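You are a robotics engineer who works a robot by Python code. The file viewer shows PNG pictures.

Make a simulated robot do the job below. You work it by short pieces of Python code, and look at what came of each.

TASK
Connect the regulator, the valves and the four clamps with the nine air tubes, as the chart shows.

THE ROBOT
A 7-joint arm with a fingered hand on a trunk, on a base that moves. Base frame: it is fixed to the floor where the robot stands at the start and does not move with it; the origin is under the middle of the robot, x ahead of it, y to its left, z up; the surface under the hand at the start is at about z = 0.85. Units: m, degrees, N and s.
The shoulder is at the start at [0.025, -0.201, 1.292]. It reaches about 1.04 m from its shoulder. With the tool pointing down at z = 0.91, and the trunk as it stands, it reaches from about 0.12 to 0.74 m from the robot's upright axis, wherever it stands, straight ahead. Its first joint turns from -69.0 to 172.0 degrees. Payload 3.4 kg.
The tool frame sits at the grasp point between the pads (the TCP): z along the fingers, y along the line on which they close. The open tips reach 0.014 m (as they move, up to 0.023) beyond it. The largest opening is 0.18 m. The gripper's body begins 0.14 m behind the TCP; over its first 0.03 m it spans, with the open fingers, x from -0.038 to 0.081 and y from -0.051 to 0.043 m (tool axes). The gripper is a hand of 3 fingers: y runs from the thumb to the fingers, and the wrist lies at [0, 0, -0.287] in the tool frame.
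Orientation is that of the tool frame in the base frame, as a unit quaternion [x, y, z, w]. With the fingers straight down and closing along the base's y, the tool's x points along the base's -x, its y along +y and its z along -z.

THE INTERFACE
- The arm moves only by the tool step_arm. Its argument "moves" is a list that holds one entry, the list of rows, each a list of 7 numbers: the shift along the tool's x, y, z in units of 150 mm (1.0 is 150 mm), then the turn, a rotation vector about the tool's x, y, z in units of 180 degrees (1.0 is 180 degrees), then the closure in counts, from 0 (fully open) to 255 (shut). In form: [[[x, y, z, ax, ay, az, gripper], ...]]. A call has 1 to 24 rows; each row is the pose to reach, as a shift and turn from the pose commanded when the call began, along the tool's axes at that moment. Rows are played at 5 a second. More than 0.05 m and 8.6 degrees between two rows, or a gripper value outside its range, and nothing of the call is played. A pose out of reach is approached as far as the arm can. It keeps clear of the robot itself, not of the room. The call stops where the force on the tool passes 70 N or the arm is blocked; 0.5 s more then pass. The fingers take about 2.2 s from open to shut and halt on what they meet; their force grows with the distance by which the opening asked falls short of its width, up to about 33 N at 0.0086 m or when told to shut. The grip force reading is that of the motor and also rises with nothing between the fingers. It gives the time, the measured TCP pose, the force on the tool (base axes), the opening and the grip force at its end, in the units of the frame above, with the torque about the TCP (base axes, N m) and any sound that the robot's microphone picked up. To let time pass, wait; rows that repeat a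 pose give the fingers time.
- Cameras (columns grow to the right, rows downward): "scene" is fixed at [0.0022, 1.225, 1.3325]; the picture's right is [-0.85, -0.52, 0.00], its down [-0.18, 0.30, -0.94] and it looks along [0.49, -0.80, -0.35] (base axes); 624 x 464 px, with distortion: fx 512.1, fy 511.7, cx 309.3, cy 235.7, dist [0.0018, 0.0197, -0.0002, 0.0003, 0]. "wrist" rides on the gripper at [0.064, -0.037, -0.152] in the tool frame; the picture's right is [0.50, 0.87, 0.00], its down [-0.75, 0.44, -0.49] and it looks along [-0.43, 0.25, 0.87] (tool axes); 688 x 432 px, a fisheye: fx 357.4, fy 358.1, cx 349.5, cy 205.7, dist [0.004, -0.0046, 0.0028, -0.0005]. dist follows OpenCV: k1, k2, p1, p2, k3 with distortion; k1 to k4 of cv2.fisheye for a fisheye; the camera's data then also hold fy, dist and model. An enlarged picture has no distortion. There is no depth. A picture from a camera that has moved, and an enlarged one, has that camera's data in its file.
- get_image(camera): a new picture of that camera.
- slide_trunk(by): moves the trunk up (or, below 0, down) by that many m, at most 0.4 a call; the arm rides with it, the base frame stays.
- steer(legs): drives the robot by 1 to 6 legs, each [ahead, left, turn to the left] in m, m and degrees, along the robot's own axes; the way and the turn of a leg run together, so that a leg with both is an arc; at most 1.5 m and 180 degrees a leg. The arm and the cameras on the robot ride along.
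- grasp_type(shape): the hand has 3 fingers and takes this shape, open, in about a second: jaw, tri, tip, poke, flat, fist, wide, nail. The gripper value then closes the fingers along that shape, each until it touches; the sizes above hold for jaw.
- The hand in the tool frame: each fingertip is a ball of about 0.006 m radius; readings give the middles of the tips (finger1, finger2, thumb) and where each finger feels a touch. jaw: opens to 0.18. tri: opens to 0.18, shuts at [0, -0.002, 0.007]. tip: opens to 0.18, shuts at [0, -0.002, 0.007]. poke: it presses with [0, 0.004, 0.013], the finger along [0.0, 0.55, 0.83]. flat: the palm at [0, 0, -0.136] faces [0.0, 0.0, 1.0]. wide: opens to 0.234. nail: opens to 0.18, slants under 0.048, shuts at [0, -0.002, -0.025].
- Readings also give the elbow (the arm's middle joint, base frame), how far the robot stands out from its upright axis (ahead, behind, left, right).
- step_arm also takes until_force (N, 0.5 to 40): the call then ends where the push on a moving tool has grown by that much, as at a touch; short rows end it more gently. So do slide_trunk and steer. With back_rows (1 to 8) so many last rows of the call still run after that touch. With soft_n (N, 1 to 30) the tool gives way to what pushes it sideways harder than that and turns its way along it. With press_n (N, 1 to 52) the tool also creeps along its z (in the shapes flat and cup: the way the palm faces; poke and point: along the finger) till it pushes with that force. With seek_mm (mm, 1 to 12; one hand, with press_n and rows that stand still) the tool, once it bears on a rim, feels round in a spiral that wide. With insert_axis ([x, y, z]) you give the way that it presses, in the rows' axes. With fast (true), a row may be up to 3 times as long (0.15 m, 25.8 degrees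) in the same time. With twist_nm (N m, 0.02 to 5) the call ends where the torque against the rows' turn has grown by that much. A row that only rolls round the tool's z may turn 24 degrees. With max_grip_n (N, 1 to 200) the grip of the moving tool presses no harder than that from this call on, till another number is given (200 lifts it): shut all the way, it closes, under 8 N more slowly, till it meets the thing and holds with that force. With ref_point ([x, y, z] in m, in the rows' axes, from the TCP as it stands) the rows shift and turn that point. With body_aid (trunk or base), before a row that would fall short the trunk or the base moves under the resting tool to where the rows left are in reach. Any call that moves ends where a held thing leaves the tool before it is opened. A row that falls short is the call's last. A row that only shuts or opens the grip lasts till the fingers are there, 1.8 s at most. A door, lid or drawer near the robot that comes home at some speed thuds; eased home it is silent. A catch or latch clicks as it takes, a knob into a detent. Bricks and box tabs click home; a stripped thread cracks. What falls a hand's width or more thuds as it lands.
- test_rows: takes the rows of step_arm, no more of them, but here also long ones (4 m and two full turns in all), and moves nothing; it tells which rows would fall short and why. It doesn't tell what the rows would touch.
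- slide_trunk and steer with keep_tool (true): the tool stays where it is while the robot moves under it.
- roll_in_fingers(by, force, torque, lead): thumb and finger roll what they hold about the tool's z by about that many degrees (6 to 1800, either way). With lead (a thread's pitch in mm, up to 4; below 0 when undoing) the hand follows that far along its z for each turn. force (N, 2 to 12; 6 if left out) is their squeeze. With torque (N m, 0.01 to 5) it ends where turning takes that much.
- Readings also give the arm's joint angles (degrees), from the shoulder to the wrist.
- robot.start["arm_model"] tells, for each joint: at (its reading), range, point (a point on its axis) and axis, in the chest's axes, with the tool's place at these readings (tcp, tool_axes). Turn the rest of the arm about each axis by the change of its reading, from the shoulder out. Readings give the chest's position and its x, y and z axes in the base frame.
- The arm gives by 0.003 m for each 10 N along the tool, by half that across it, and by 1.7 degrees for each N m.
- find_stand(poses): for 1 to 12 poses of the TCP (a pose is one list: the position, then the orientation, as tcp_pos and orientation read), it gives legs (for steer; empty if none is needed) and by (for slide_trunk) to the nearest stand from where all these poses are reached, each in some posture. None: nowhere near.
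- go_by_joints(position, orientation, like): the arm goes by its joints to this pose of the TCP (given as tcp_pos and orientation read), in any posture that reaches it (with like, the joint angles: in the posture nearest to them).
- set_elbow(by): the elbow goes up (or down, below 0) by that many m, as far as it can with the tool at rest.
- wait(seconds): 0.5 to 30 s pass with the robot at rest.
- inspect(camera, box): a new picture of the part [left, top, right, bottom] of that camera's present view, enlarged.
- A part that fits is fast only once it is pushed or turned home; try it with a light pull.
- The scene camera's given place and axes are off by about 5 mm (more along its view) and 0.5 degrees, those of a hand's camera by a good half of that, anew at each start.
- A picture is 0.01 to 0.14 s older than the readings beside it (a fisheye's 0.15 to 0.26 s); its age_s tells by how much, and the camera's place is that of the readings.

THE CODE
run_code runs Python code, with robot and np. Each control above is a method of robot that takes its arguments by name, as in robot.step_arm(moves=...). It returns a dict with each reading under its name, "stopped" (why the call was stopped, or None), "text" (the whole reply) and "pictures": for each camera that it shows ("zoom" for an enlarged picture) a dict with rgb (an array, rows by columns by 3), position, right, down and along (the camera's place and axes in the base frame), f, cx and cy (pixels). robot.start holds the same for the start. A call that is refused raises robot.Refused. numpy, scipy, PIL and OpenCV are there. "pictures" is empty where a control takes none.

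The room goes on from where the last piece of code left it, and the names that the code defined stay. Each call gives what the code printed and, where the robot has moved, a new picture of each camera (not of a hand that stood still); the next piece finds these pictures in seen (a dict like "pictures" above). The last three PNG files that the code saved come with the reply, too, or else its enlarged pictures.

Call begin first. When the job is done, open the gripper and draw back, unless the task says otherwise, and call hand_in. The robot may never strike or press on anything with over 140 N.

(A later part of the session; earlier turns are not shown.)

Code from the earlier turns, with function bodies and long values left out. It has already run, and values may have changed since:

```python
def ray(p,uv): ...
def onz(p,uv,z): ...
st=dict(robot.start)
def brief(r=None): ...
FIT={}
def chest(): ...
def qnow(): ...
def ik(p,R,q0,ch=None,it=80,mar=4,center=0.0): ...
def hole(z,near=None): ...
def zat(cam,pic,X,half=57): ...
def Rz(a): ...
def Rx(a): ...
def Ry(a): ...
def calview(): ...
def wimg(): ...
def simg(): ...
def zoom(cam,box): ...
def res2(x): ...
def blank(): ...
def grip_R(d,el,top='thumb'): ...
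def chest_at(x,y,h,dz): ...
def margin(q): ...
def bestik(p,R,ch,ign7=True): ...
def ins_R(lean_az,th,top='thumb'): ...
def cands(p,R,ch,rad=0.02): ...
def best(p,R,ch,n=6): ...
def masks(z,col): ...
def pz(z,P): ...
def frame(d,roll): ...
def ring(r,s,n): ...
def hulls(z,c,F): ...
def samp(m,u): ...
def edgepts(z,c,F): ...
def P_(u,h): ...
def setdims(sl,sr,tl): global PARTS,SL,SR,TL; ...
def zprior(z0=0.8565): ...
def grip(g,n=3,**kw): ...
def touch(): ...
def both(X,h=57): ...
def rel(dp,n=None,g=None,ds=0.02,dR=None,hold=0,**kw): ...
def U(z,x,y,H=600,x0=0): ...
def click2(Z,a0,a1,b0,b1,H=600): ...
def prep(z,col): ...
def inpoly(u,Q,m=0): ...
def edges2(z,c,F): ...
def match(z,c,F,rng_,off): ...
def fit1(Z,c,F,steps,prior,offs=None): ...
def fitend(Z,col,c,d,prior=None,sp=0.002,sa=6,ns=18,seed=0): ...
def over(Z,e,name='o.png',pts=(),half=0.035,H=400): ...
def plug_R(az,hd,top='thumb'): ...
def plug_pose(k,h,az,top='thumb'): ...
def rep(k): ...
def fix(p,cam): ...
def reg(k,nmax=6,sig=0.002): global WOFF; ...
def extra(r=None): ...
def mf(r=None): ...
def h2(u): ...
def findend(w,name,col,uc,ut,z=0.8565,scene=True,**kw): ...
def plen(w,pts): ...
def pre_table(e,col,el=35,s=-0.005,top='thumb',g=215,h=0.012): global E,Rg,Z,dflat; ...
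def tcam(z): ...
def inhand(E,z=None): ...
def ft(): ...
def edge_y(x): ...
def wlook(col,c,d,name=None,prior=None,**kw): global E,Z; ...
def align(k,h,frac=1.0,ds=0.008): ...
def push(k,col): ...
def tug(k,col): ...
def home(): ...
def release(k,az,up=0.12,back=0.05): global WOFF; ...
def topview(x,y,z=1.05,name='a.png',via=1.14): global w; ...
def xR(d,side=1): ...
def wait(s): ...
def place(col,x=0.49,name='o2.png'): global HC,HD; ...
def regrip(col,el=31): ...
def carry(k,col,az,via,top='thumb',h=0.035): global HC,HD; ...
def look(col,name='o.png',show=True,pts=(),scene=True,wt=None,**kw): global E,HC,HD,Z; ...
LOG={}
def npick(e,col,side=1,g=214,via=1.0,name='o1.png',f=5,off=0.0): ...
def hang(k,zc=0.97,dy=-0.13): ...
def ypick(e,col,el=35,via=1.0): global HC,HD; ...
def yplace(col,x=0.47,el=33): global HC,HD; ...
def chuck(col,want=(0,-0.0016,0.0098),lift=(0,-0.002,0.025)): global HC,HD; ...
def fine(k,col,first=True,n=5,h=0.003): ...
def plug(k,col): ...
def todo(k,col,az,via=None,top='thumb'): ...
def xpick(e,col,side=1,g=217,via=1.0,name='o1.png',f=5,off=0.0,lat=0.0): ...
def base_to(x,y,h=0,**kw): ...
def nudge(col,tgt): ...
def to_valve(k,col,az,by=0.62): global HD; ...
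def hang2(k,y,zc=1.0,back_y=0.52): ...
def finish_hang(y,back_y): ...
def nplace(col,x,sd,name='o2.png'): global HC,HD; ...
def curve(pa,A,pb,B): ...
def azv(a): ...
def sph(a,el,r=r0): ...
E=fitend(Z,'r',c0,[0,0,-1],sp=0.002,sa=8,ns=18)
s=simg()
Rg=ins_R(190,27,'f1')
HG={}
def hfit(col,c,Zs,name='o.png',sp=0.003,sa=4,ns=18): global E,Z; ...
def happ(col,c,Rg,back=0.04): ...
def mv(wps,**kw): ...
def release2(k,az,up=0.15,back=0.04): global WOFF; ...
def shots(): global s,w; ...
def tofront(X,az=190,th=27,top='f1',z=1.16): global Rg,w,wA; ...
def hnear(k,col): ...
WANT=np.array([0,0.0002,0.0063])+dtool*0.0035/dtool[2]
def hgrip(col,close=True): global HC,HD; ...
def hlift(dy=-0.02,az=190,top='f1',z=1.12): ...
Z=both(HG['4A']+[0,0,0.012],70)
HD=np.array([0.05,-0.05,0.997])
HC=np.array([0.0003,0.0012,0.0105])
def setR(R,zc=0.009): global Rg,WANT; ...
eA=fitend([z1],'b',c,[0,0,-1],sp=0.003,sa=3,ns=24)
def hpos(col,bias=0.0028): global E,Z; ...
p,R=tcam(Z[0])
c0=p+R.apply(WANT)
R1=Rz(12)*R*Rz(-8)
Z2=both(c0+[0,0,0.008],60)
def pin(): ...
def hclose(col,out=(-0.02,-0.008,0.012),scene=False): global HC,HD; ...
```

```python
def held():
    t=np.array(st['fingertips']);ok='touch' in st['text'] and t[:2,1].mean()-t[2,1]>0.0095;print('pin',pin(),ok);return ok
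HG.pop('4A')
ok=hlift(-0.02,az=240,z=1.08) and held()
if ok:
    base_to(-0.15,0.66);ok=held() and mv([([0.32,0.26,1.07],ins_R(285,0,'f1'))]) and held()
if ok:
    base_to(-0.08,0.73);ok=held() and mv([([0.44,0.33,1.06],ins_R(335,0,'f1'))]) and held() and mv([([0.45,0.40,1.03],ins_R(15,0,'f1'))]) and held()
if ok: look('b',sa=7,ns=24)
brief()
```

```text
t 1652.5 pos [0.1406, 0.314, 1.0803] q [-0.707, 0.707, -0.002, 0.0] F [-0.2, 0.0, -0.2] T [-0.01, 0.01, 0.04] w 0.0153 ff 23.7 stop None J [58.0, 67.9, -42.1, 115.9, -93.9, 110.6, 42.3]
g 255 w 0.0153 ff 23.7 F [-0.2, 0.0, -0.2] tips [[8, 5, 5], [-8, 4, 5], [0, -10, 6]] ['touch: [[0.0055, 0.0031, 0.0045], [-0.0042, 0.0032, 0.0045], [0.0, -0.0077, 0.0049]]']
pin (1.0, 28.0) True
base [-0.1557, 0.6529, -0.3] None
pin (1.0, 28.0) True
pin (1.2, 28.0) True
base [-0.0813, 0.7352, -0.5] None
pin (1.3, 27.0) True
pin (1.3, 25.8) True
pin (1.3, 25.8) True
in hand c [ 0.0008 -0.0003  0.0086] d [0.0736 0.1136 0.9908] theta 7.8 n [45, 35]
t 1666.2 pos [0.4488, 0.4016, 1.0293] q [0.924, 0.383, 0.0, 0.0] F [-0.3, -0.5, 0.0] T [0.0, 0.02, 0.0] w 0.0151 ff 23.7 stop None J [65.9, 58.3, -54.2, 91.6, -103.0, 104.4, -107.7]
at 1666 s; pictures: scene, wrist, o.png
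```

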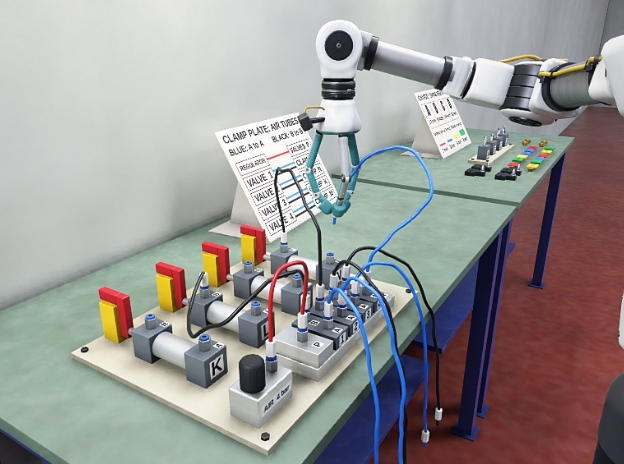

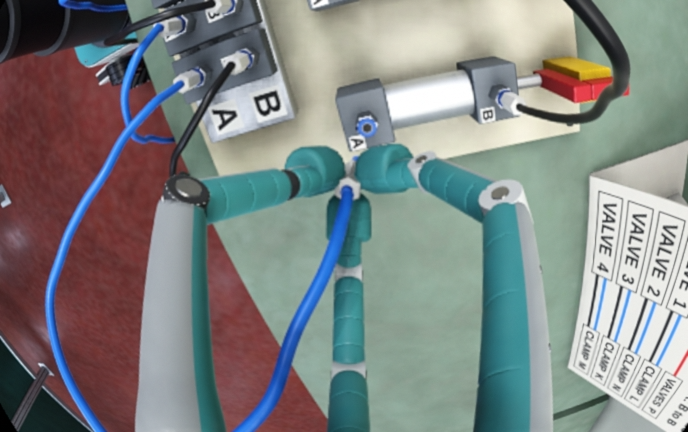

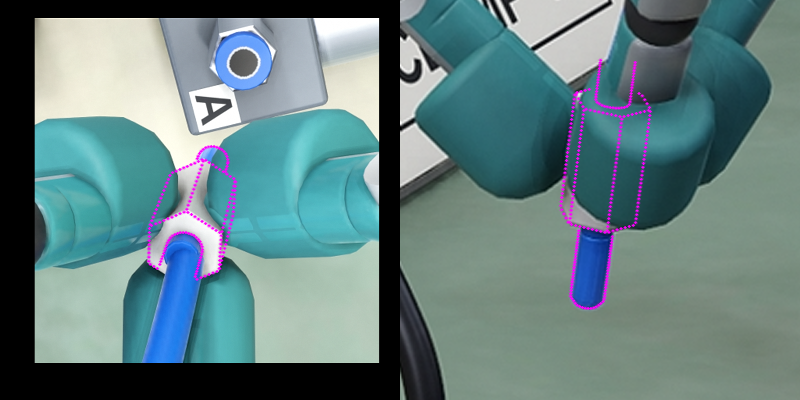

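```python
grip(255,3,max_grip_n=33);wait(2);held();look('b',show=False,sa=5,ns=18)
ok=carry('MA','b',38,[([0.445,0.45,1.012],plug_R(32,HD,'f1'))],'f1');print(ok);held()
```

```text
pin (1.3, 25.8) True
in hand c [ 0.0007 -0.0002  0.0078] d [0.066  0.0776 0.9948] theta 5.8 n [57, 39]
t 1673.1 pos [0.4642, 0.5182, 1.0003] q [0.828, 0.559, -0.048, -0.015] F [-0.5, 0.0, 0.3] T [0.01, 0.02, -0.01] w 0.0157 ff 33.0 stop None J [75.9, 44.0, -71.6, 85.5, -99.5, 102.5, -119.0]
g 255 w 0.0157 ff 33.0 F [-0.06, -0.1, -0.07] tips [[7, 5, 5], [-8, 4, 5], [0, -8, 4]] ['touch: [[0.0046, 0.0043, 0.005], [-0.0059, 0.0021, 0.005], [0.0007, -0.0057, 0.0037]]']
reg ['MB'] WOFF [ 1.  -3.1  1.2] res [0.2]
in hand c [0.0002 0.0004 0.0094] d [0.078  0.0633 0.9949] theta 5.8 n [51, 71]
tip-hole mm [ 0.9 -0.8 34.1] tilt [-0.5  1.1] offs [-0.  -0.   0.  -0.1]
True
pin (1.3, 25.2) True
at 1673 s; pictures: scene, wrist, o.png
```

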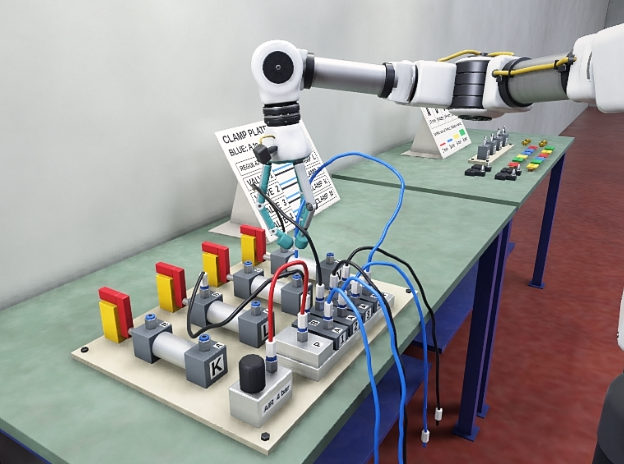

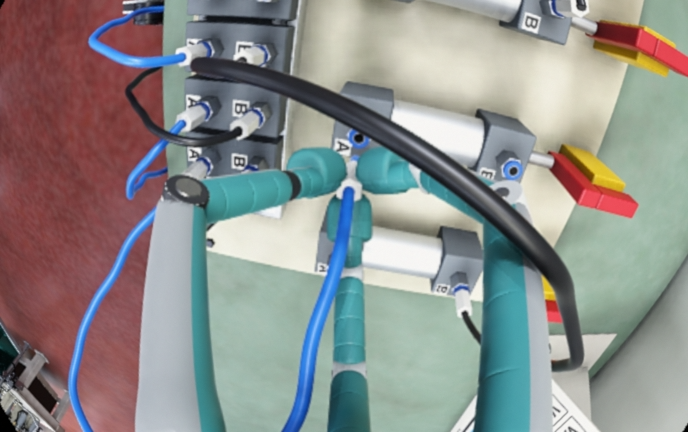

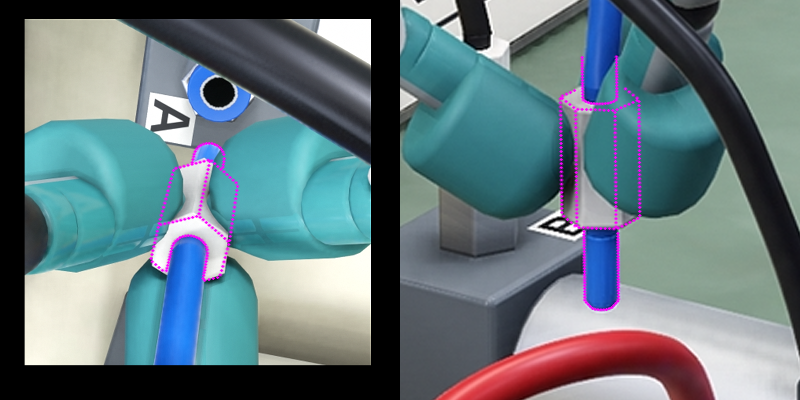

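```python
print(fine('MA','b'),E['n']);ft()
```

```text
reg: none
in hand c [0.0029 0.0001 0.0083] d [-0.0172  0.1947  0.9807] theta 11.3 n [7, 43]
tip-hole mm [ 2.7 -4.4 11.5] tilt [ 5.2 -7.9] offs [ 0.1 -0.3  0.  -0.1]
reg: none
in hand c [0.0007 0.0008 0.0102] d [0.0931 0.0551 0.9941] theta 6.2 n [44, 34]
tip-hole mm [-2.3  3.   1.5] tilt [-5.3  8.8] offs [-0.5  0.3 -0.5  0.2]
reg: none
in hand c [0.0017 0.0003 0.0072] d [0.0802 0.0673 0.9945] theta 6.0 n [48, 23]
tip-hole mm [-0.8  0.6  7.5] tilt [ 0.4 -0.8] offs [-0.5  0.2 -0.5  0.1]
reg: none
in hand c [0.0006 0.0005 0.0095] d [0.0882 0.0451 0.9951] theta 5.7 n [51, 21]
tip-hole mm [ 0.   0.4 -0.5] tilt [-1.   0.6] offs [-0.2  0.1 -0.2  0.1]
True [51, 21]
g 255 w 0.0162 ff 32.9 F [0.28, 0.1, 0.25] tips [[7, 6, 5], [-8, 4, 5], [0, -8, 4]] ['touch: [[0.0046, 0.0046, 0.005], [-0.0056, 0.0035, 0.0053], [0.001, -0.0058, 0.0042]]']
at 1677 s; pictures: scene, wrist, o1.png
```

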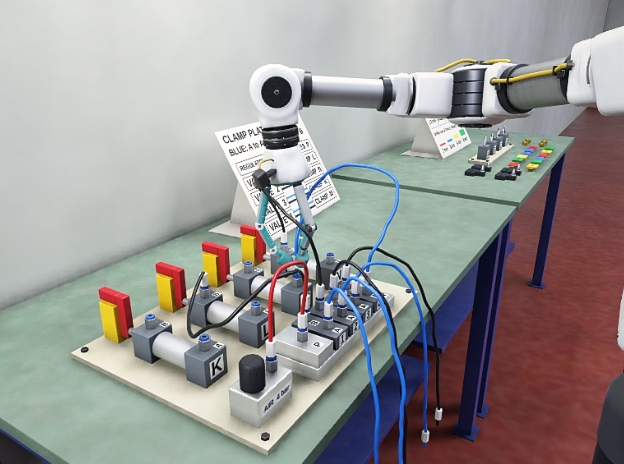

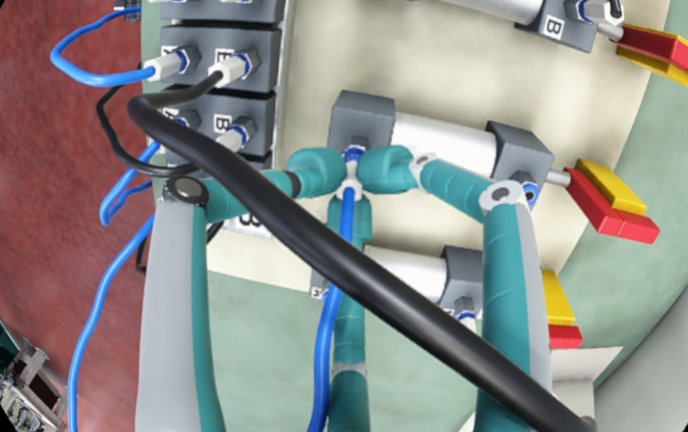

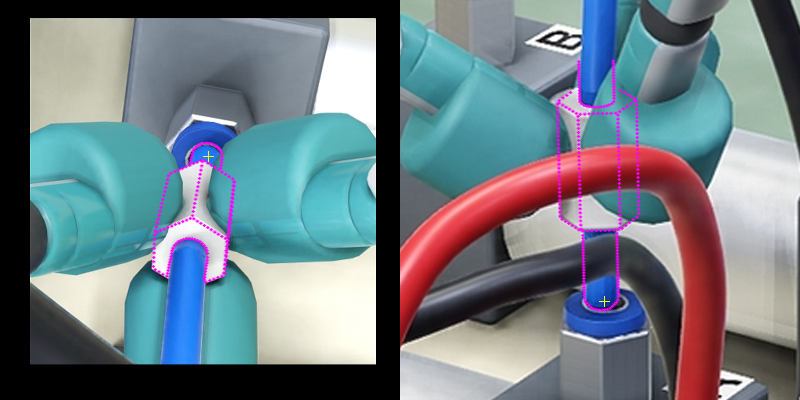

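```python
rel([-0.0006,0.0005,0],n=1,hold=2);print(mf())
def push(k,col,h):
    snap=False;rel([0,0,-h-0.003],n=3,hold=2);print('mouth',mf())
    if mf()[2]>=3.5: print('RIM');rel([0,0,0.0065],n=2,hold=2);return False
    tot=0.003
    for i in range(14):
        r=rel([0,0,-0.002],n=1,hold=2);tot+=0.002;print(round(tot*1000),mf()[2],*extra(),end=' | ')
        if r['stopped']:return False
        if 'snap' in r['text']: snap=True;break
        if mf()[2]>16 or (tot<0.009 and mf()[2]>7):break
    if not snap: ft();return False
    home();z0=tcam(wimg())[0][2];rel([0,0,mf()[2]*0.00038+0.001],n=3,hold=2)
    for i in range(8):
        if mf()[2]<-3.5:break
        rel([0,0,0.0012],n=1,hold=2)
    f=mf();z1=tcam(wimg())[0][2];print('pull',f,extra(),'hand rose',round((z1-z0)*1000,1));LOG[k]=(col,f[2]);ok=f[2]<-3.5
    rel([0,0,f[2]*0.0004-0.002],n=1,hold=2);return ok
ok=push('MA','b',-0.0005);print(ok)
Z=both(FIT['MA']+[0,0,0.01]);over(Z,None,'o2.png')
```

```text
[-0.32, -0.23, 0.01]
mouth [0.06, -0.69, 1.17]
5 1.91 | 7 3.13 | 9 2.97 | 11 4.64 | 13 7.95 | 15 9.56 | 17 11.6 | 19 9.97 heard: snap | home [-0.75, -3.67, 12.31]
pull [0.31, -2.29, -3.89] [] hand rose 1.4
True
at 1691 s; pictures: scene, wrist, o2.png
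```

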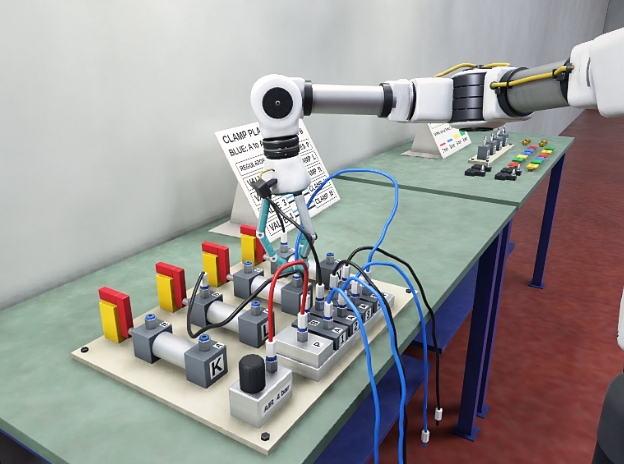

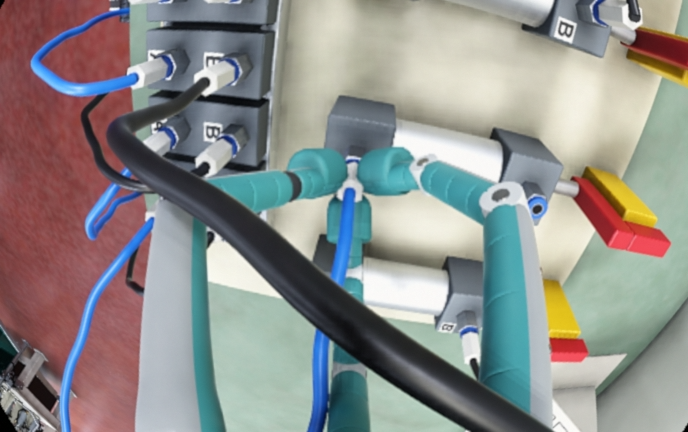

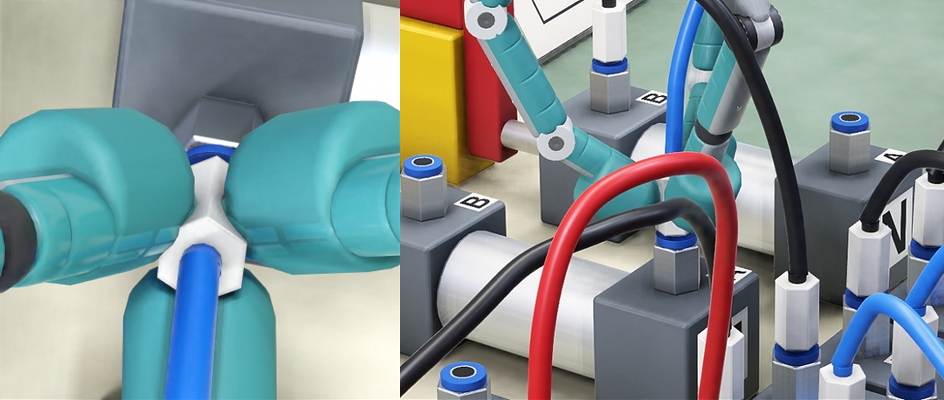

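```python
release2('MA',30,up=0.25,back=0.0);brief();wait(1.5);shots()
```

```text
STOP stopped in row 1: the force on the tool changed by as much as was asked; the commanded pos
t 1698.8 pos [0.4715, 0.5267, 1.0018] q [0.828, 0.559, -0.052, -0.002] F [-2.0, -0.7, -3.2] T [0.03, -0.03, 0.01] w 0.0377 ff 0.1 stop stopped in row 1: the force on the tool changed by as much as was asked; the commanded pose now lies on the row's line, as far along as the tool got J [76.9, 41.9, -72.4, 84.1, -100.5, 103.2, -118.2]
at 1700 s; pictures: scene, wrist, a.png, b.png
```

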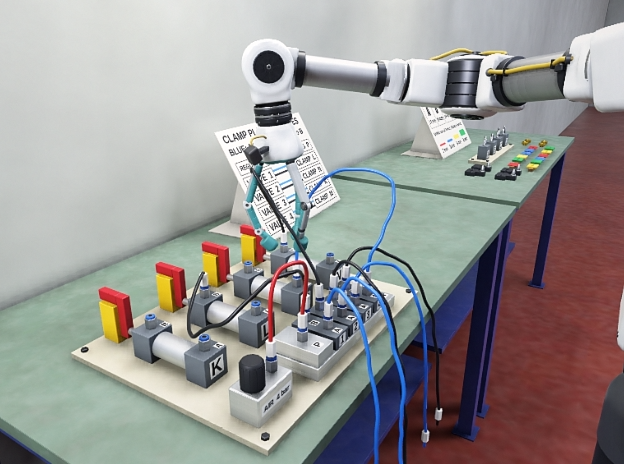

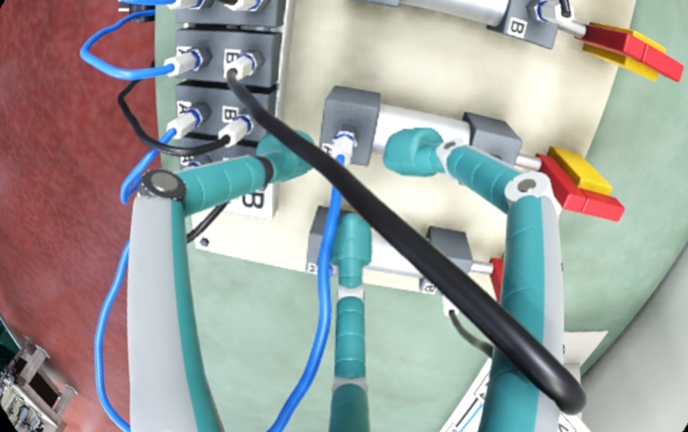

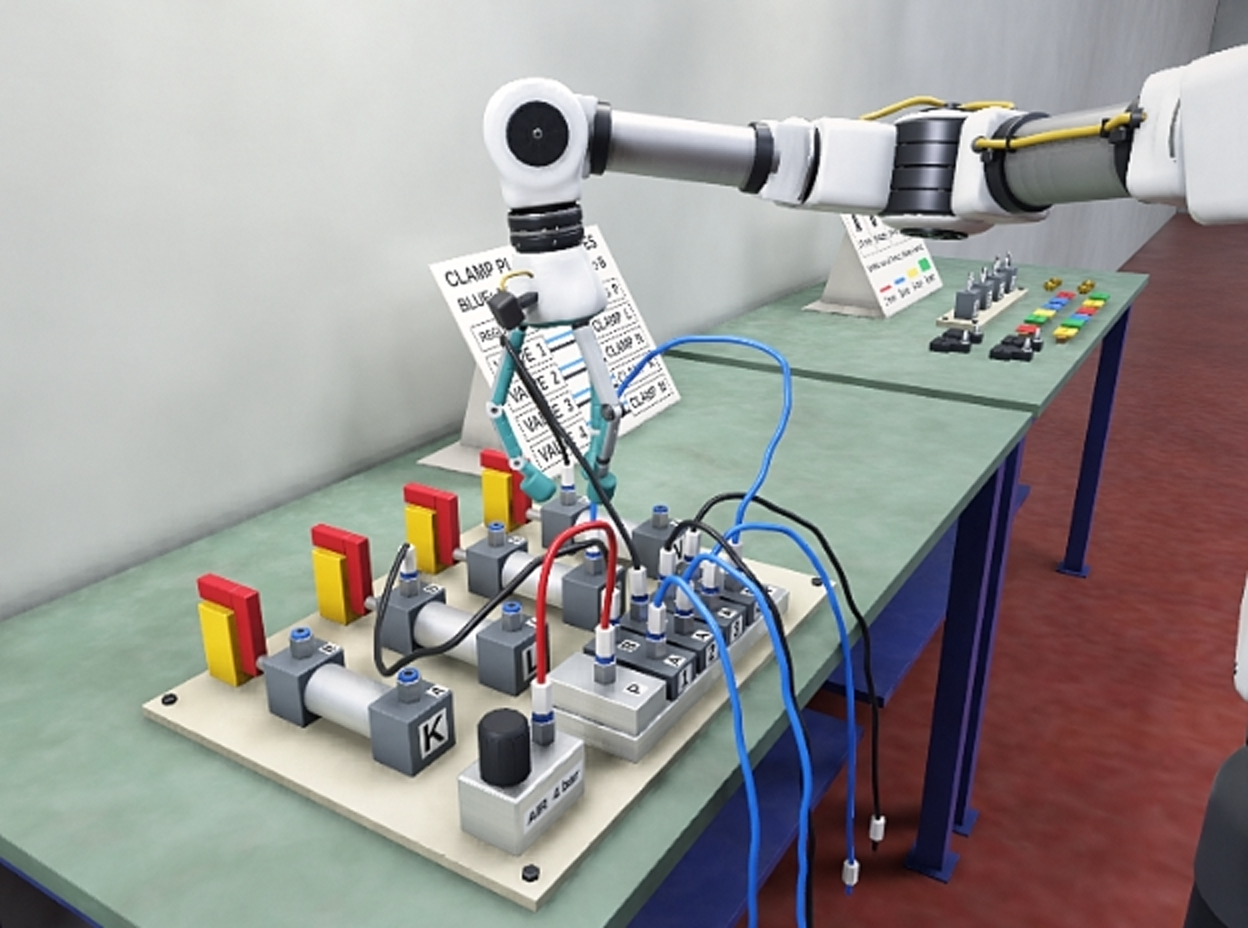

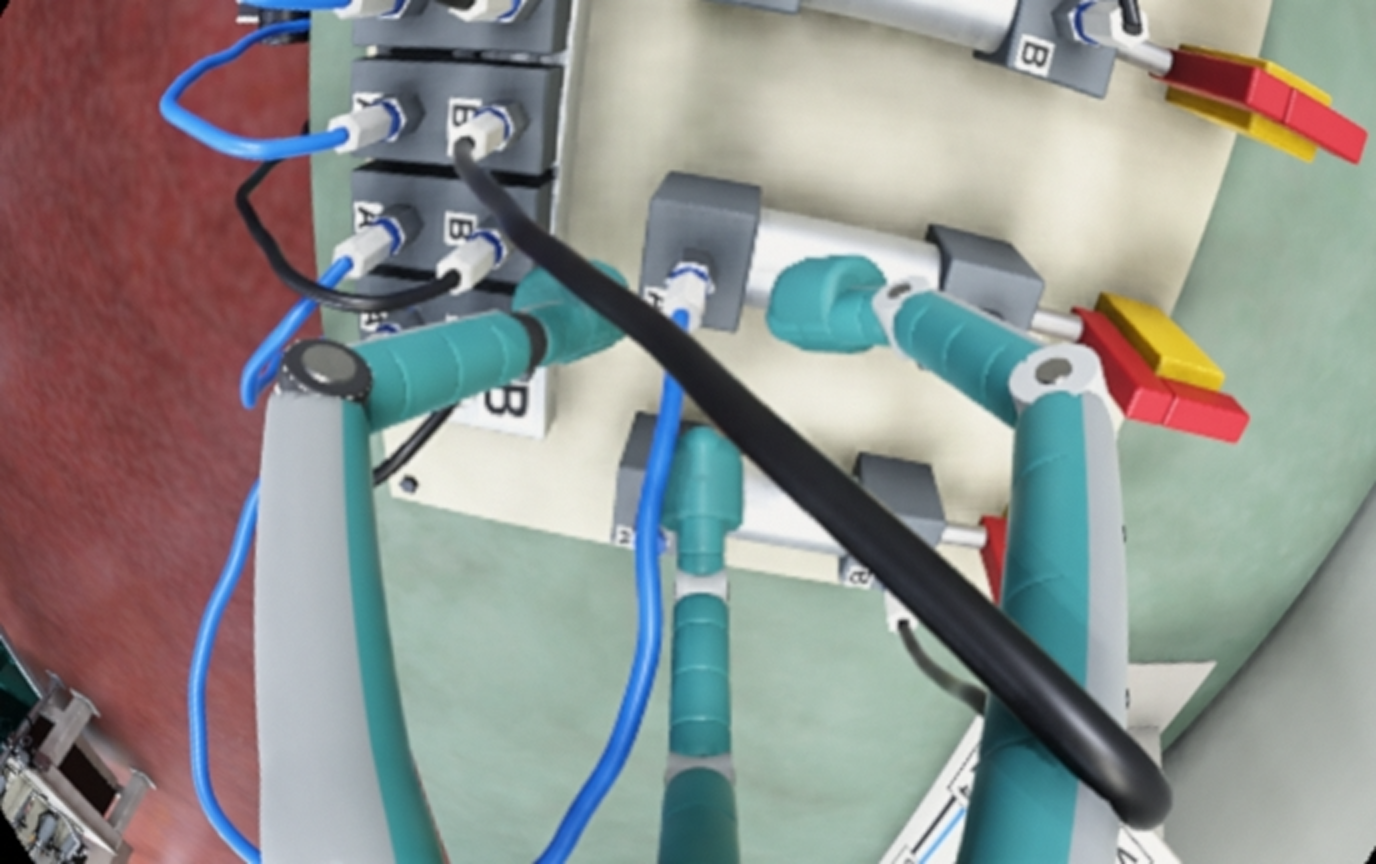

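```python
rel([-0.008,-0.008,-0.012],ds=0.006,hold=2);print(mf())
rel([-0.035,-0.045,0.005],ds=0.01,hold=2,until_force=3);print(mf());wait(1)
rel([-0.01,-0.015,0.05],ds=0.01,hold=2,until_force=2.5);print(mf());shots()
```

```text
[-0.27, 0.28, -0.53]
[1.18, 1.46, 0.55]
[-0.09, 0.38, 0.19]
at 1708 s; pictures: scene, wrist, a.png, b.png
```

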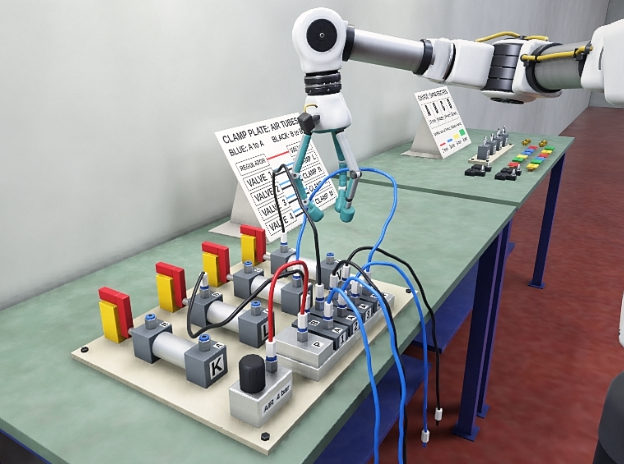

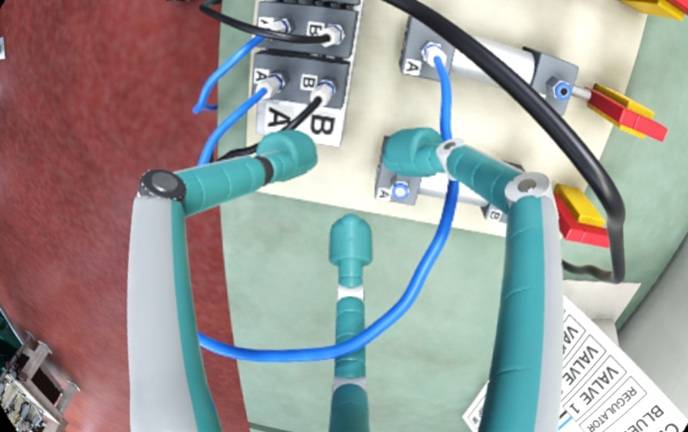

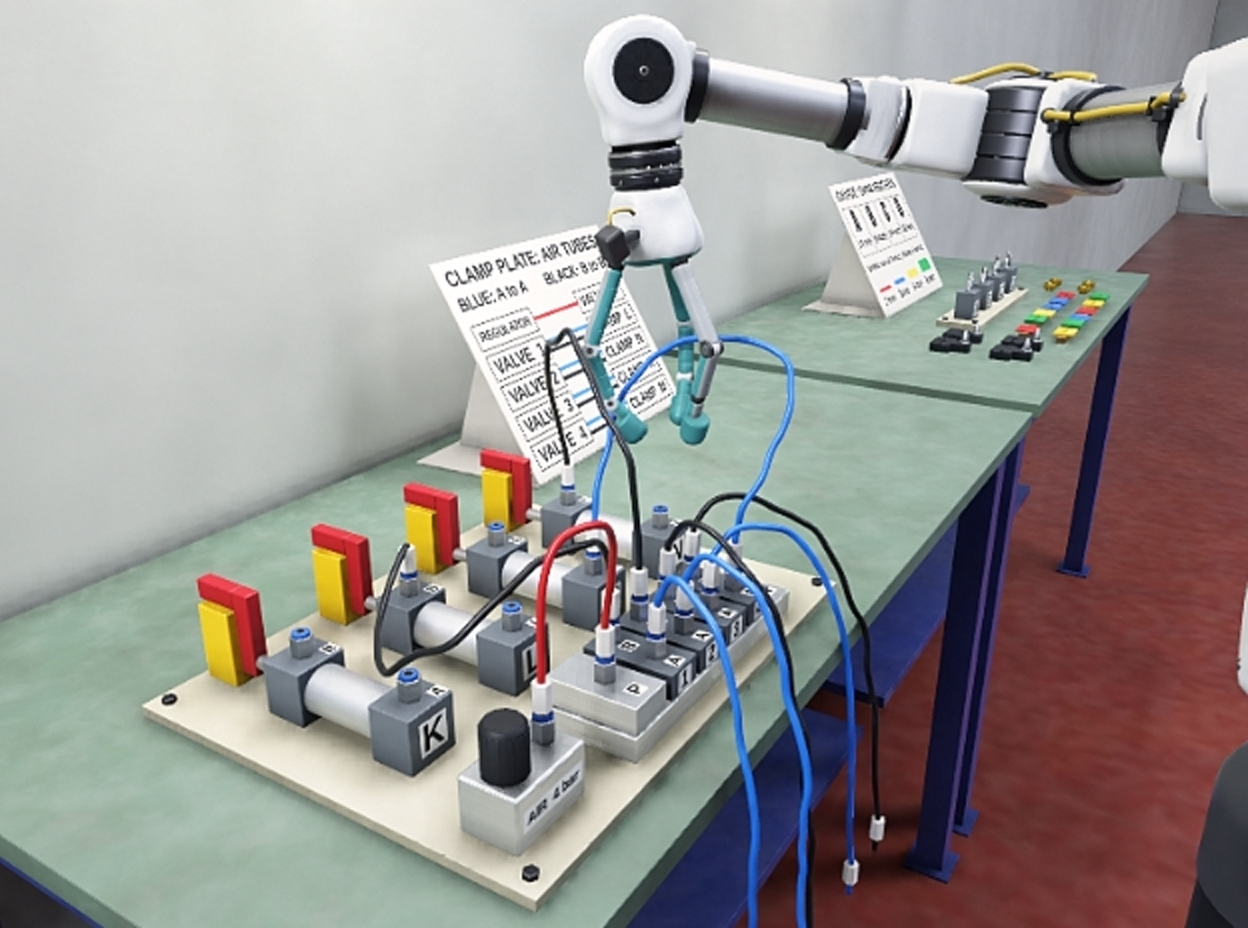

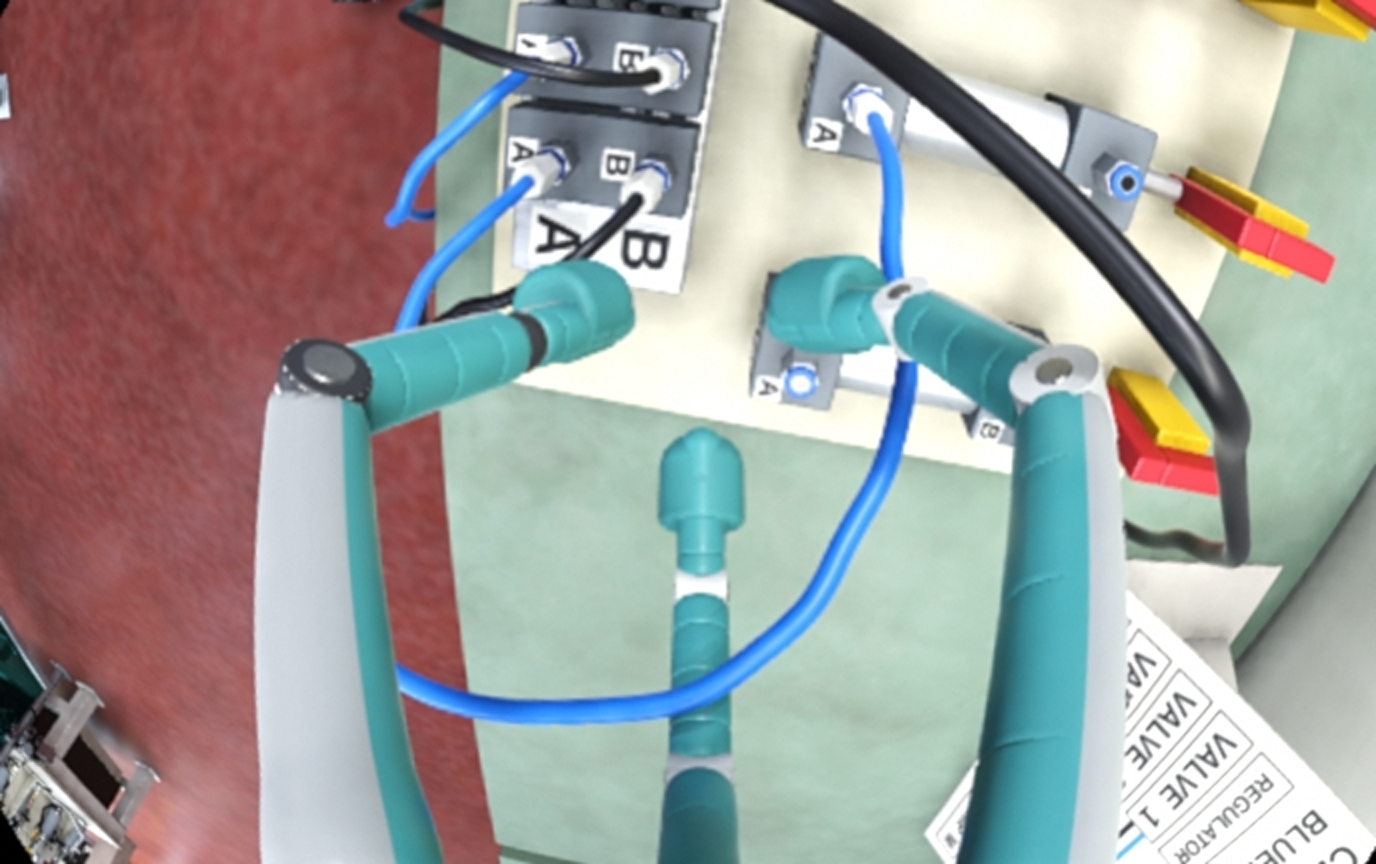

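```python
rel([0,-0.01,0.0],g=150,n=4,hold=2);r=rel([0,-0.015,0.13],ds=0.02,hold=1,until_force=2.5);print(mf());wait(1.5);shots()
```

```text
[1.0, 0.3, 0.0]
at 1717 s; pictures: scene, wrist, a.png, b.png
```

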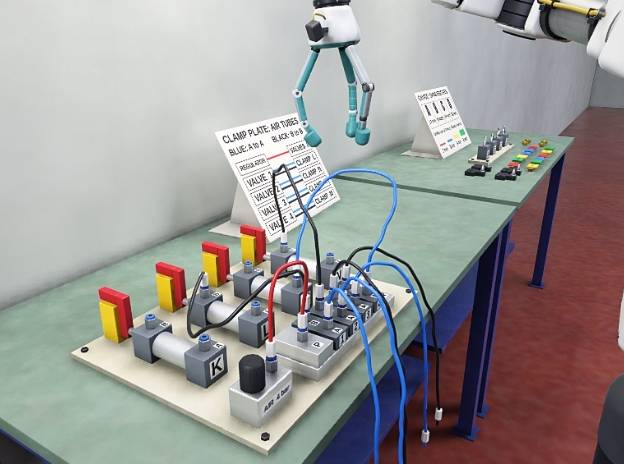

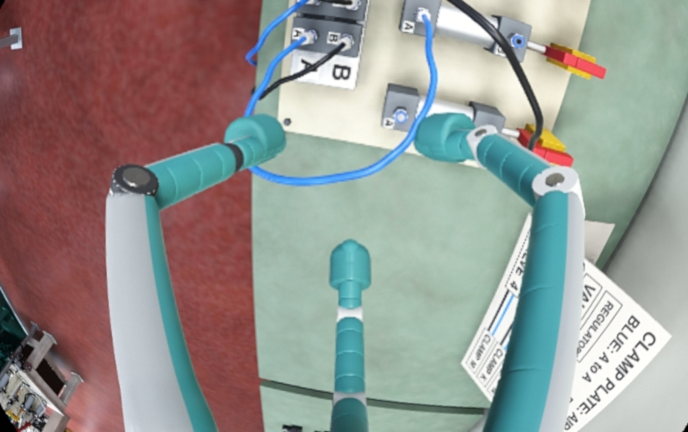

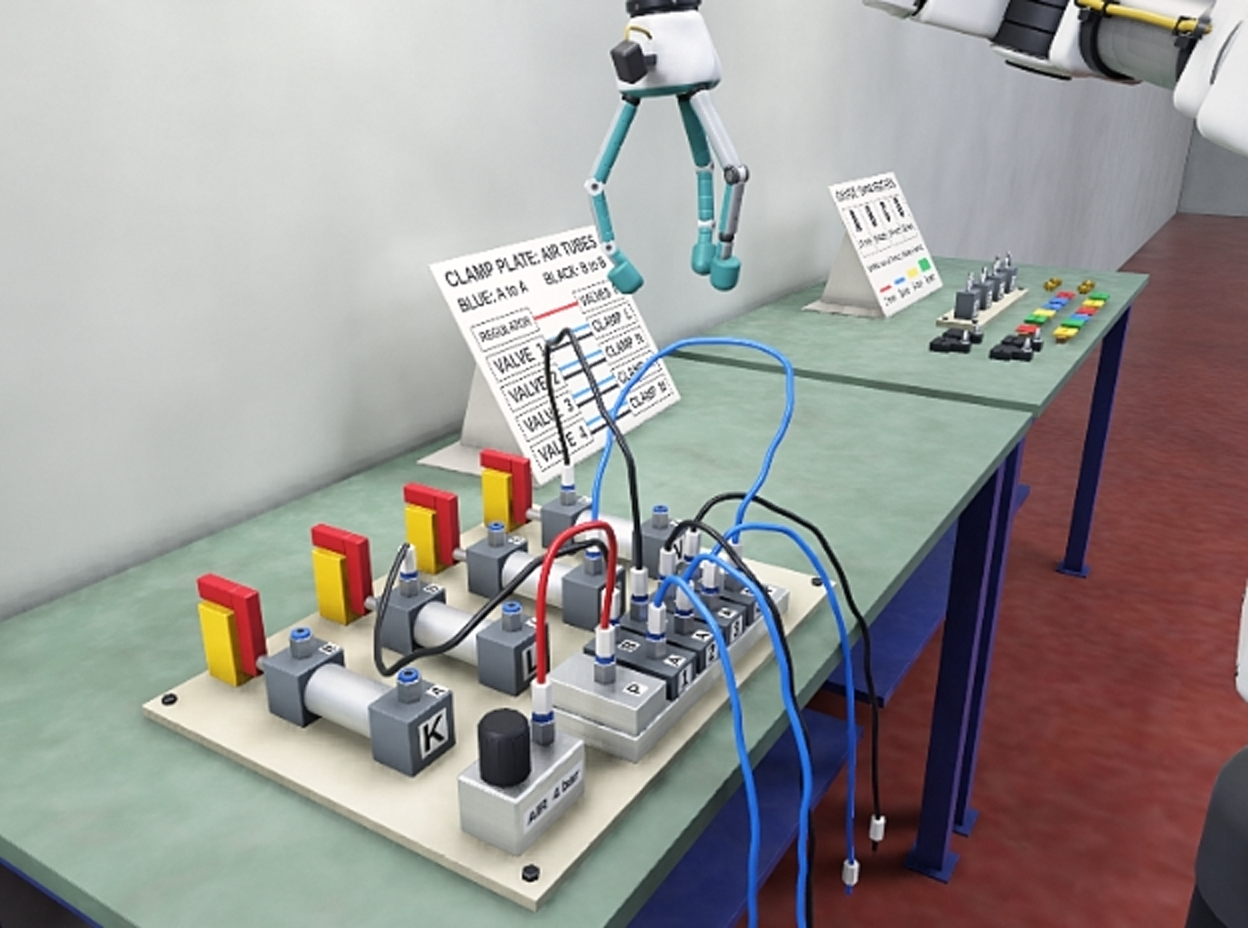

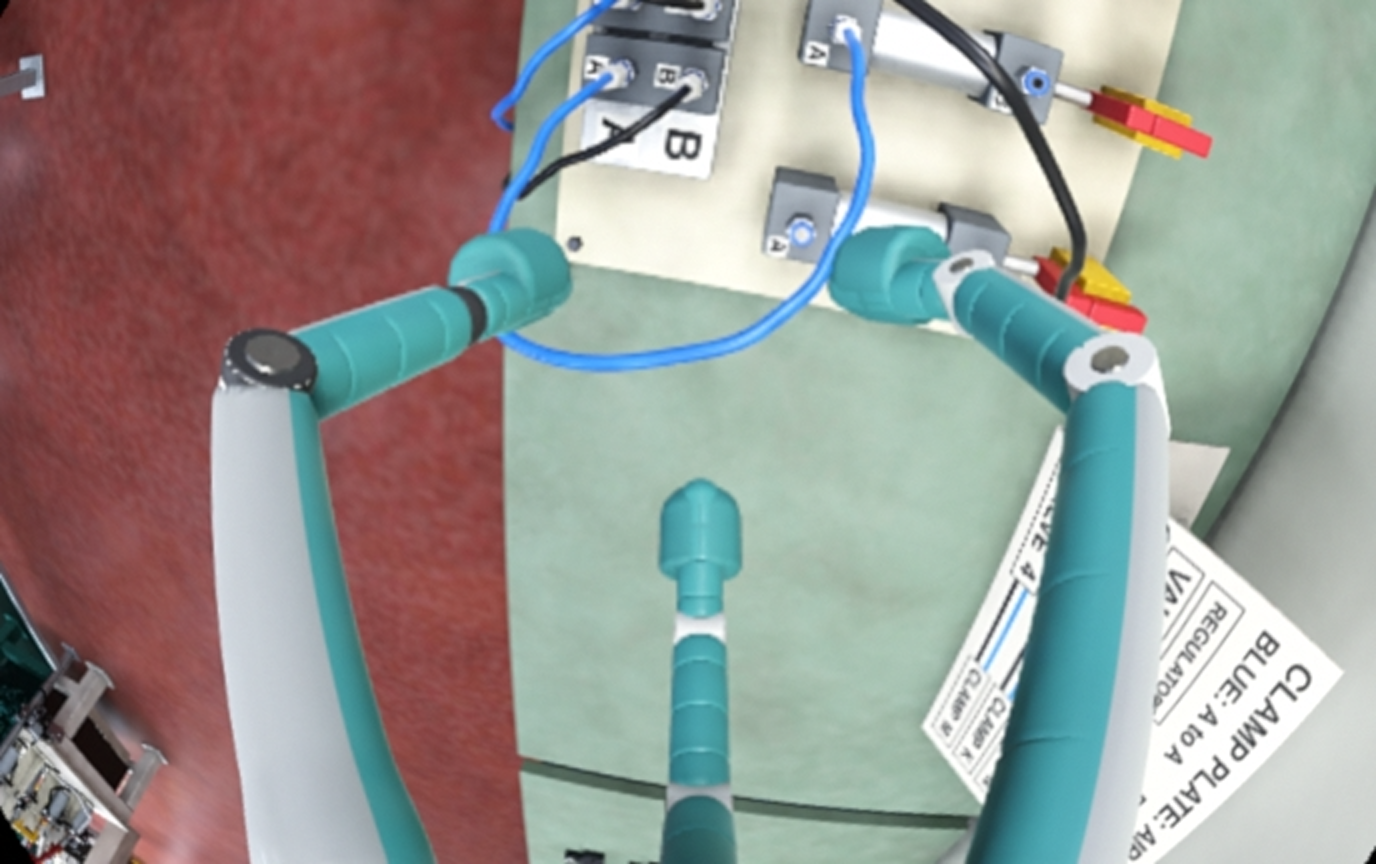

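```python
HG['4B']=onz(s,h2((877,829)),0.6143);print(HG['4B'])
print(tofront(HG['4B'],az=200,th=25,z=1.19));setR(Rg,0.0095)
hnear('4B','k');print(hpos('k',0.002))
Z2=both(HG['4B']+[0,0,0.008],60);over(Z2,None,'o2.png',H=500,pts=[tcam(Z[0])[0]+tcam(Z[0])[1].apply(WANT)])
```

```text
[0.224  0.3655 0.6143]
base [-0.2606, 0.6442, 0.0] None
t 1732.7 pos [0.1473, 0.3509, 0.7057] q [-0.411, 0.885, -0.018, 0.217] F [-0.2, 0.3, 0.6] T [0.0, 0.04, -0.02] w 0.0358 ff 0.0 stop None J [52.2, 85.8, -77.8, 127.7, -127.9, 46.0, 94.6]
True
in hand c [ 0.0002 -0.006   0.0752] d [0.3528 0.2088 0.9121] theta 24.2 n [128]
[0.2215 0.3627 0.6187] [ 0.0148  0.0122 -0.9998] [ 0. -0.]
in hand c [0.0023 0.0006 0.0447] d [0.3533 0.2097 0.9117] theta 24.3 n [127, 128]
[0.222  0.3625 0.6177] [ 0.0114  0.0102 -0.9999] [-0.1 -0.6  0.1  0.6]
t 1736.0 pos [0.2043, 0.3579, 0.6597] q [-0.411, 0.885, -0.018, 0.217] F [0.7, 0.2, -0.2] T [0.02, 0.03, -0.01] w 0.0358 ff 0.0 stop None J [49.0, 76.2, -74.4, 116.0, -127.4, 45.7, 90.5]
near [0.0014 0.0007 0.0106] [128] shift [-0.4 -0.4 -0.5]
near [0.0011 0.0011 0.0087] [132] shift [-0.9  1.8  0.9]
True
at 1740 s; pictures: scene, wrist, o.png, o1.png, o2.png
```

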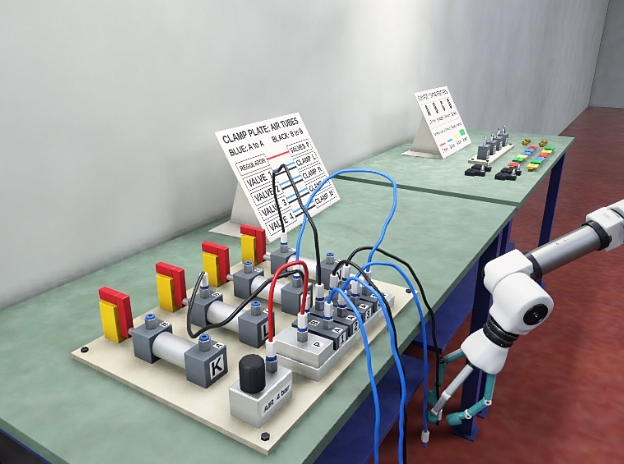

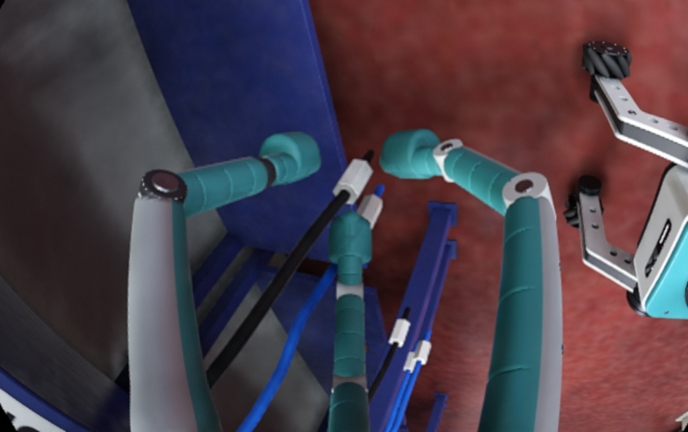

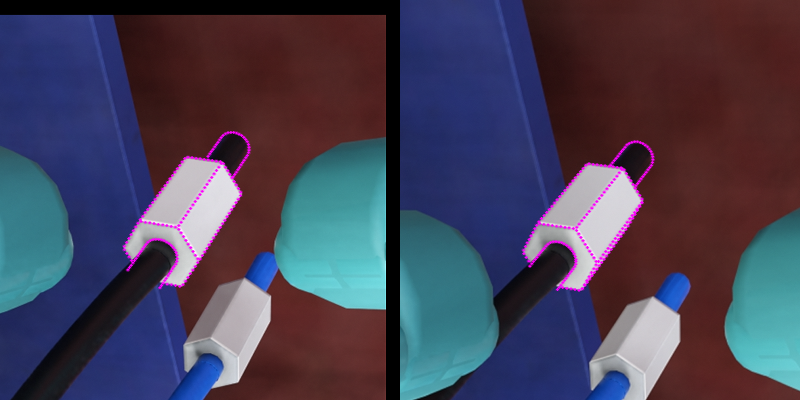

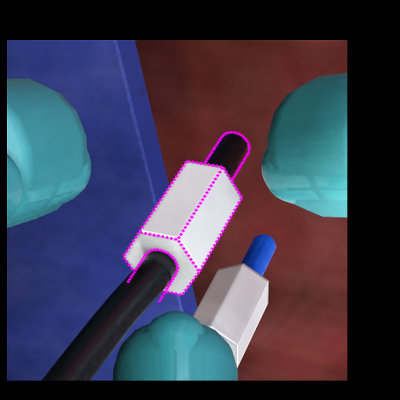

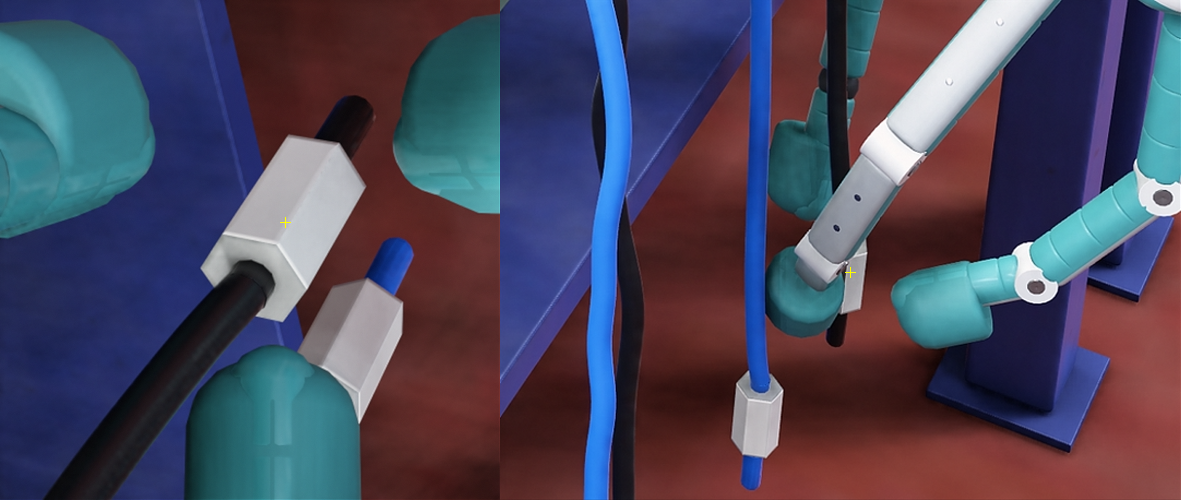

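```python
rel(0.001*ray(Z[0],pz(Z[0],E['c'])),n=1,hold=2);print(hclose('k',scene=True))
```

```text
g 250 w 0.0134 ff 15.2 F [0.22, 0.0, -0.05] tips [[9, 5, 6], [-6, 5, 6], [0, -10, 6]] ['touch: [[0.0056, 0.0033, 0.0064], [-0.0039, 0.0031, 0.0061], [0.0002, -0.0073, 0.0056]]']
g 255 w 0.0132 ff 24.3 F [-0.03, 0.22, 0.14] tips [[9, 5, 6], [-5, 4, 6], [0, -10, 6]] ['touch: [[0.0063, 0.0052, 0.006], [-0.0043, 0.0033, 0.0059], [-0.0004, -0.007, 0.004]]']
pin (-1.0, 26.5)
in hand c [ 0.0016 -0.0011  0.0081] d [ 0.0409 -0.0115  0.9991] theta 2.4 n [55, 17]
True
at 1746 s; pictures: scene, wrist, o.png
```

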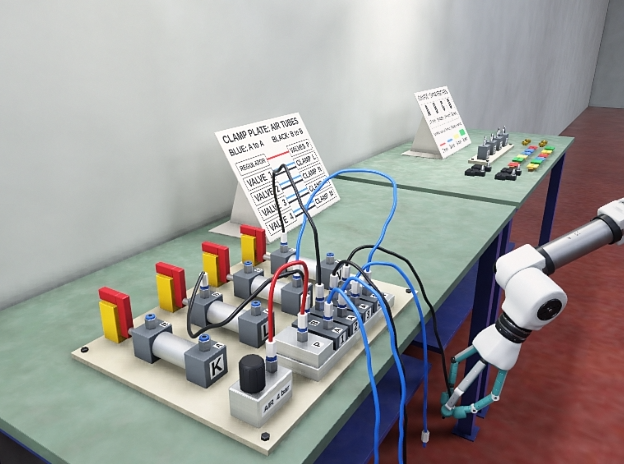

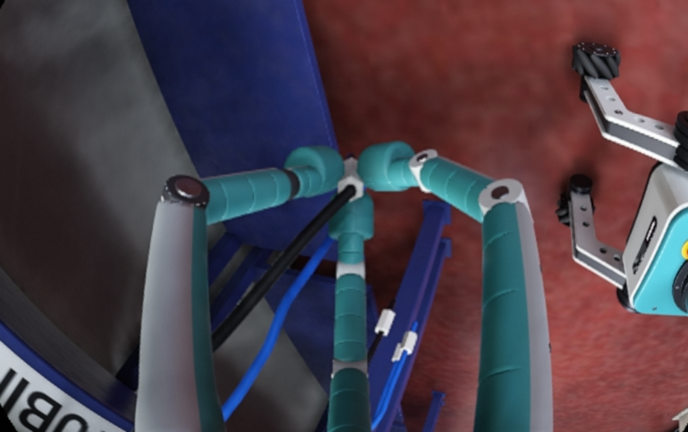

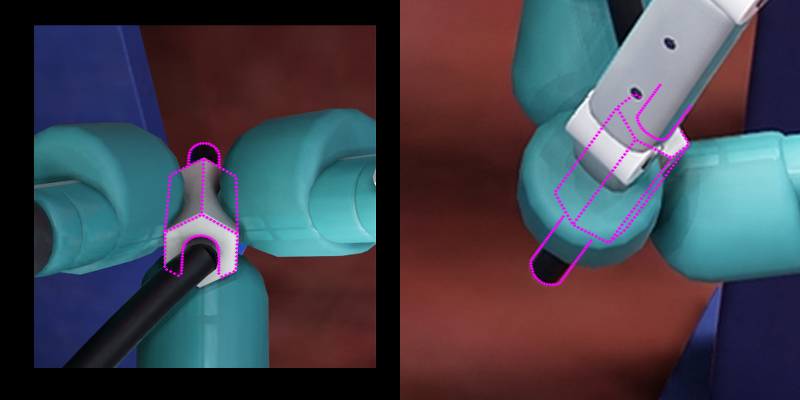

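```python
HG.pop('4B')
ok=hlift(-0.04,az=215,z=1.08) and held()
if ok:
    base_to(-0.15,0.64);ok=held() and mv([([0.32,0.24,1.13],ins_R(265,0,'f1'))]) and held()
if ok:
    base_to(-0.03,0.72);ok=held() and mv([([0.49,0.31,1.17],ins_R(310,0,'f1'))]) and held() and mv([([0.57,0.40,1.195],ins_R(350,0,'f1')),([0.60,0.52,1.19],ins_R(20,0,'f1'))]) and held()
brief();shots()
```

```text
t 1752.9 pos [0.1375, 0.3151, 1.0807] q [-0.538, 0.843, 0.002, 0.0] F [-0.8, -0.7, 0.1] T [0.01, 0.03, -0.02] w 0.0132 ff 24.7 stop None J [57.1, 71.4, -41.8, 114.6, -92.9, 109.0, 63.2]
g 255 w 0.0132 ff 24.7 F [-0.8, -0.7, 0.1] tips [[9, 5, 6], [-5, 4, 6], [0, -8, 5]] ['touch: [[0.0066, 0.0035, 0.0055], [-0.0033, 0.0027, 0.0058], [0.0003, -0.0059, 0.0049]]']
pin (-1.0, 25.4) True
base [-0.1521, 0.6452, -0.2] None
pin (-1.0, 25.4) True
pin (-1.0, 25.4) True
base [-0.0296, 0.7126, 0.1] None
pin (-1.0, 25.4) True
pin (-1.0, 25.4) True
pin (-2.2, 27.0) True
t 1767.3 pos [0.6, 0.5167, 1.1886] q [0.906, 0.424, 0.0, -0.002] F [-1.0, 0.6, 0.1] T [0.02, -0.01, 0.02] w 0.0133 ff 23.8 stop None J [98.5, 35.3, -80.1, 65.9, -89.8, 106.0, -108.8]
at 1767 s; pictures: scene, wrist, a.png, b.png
```

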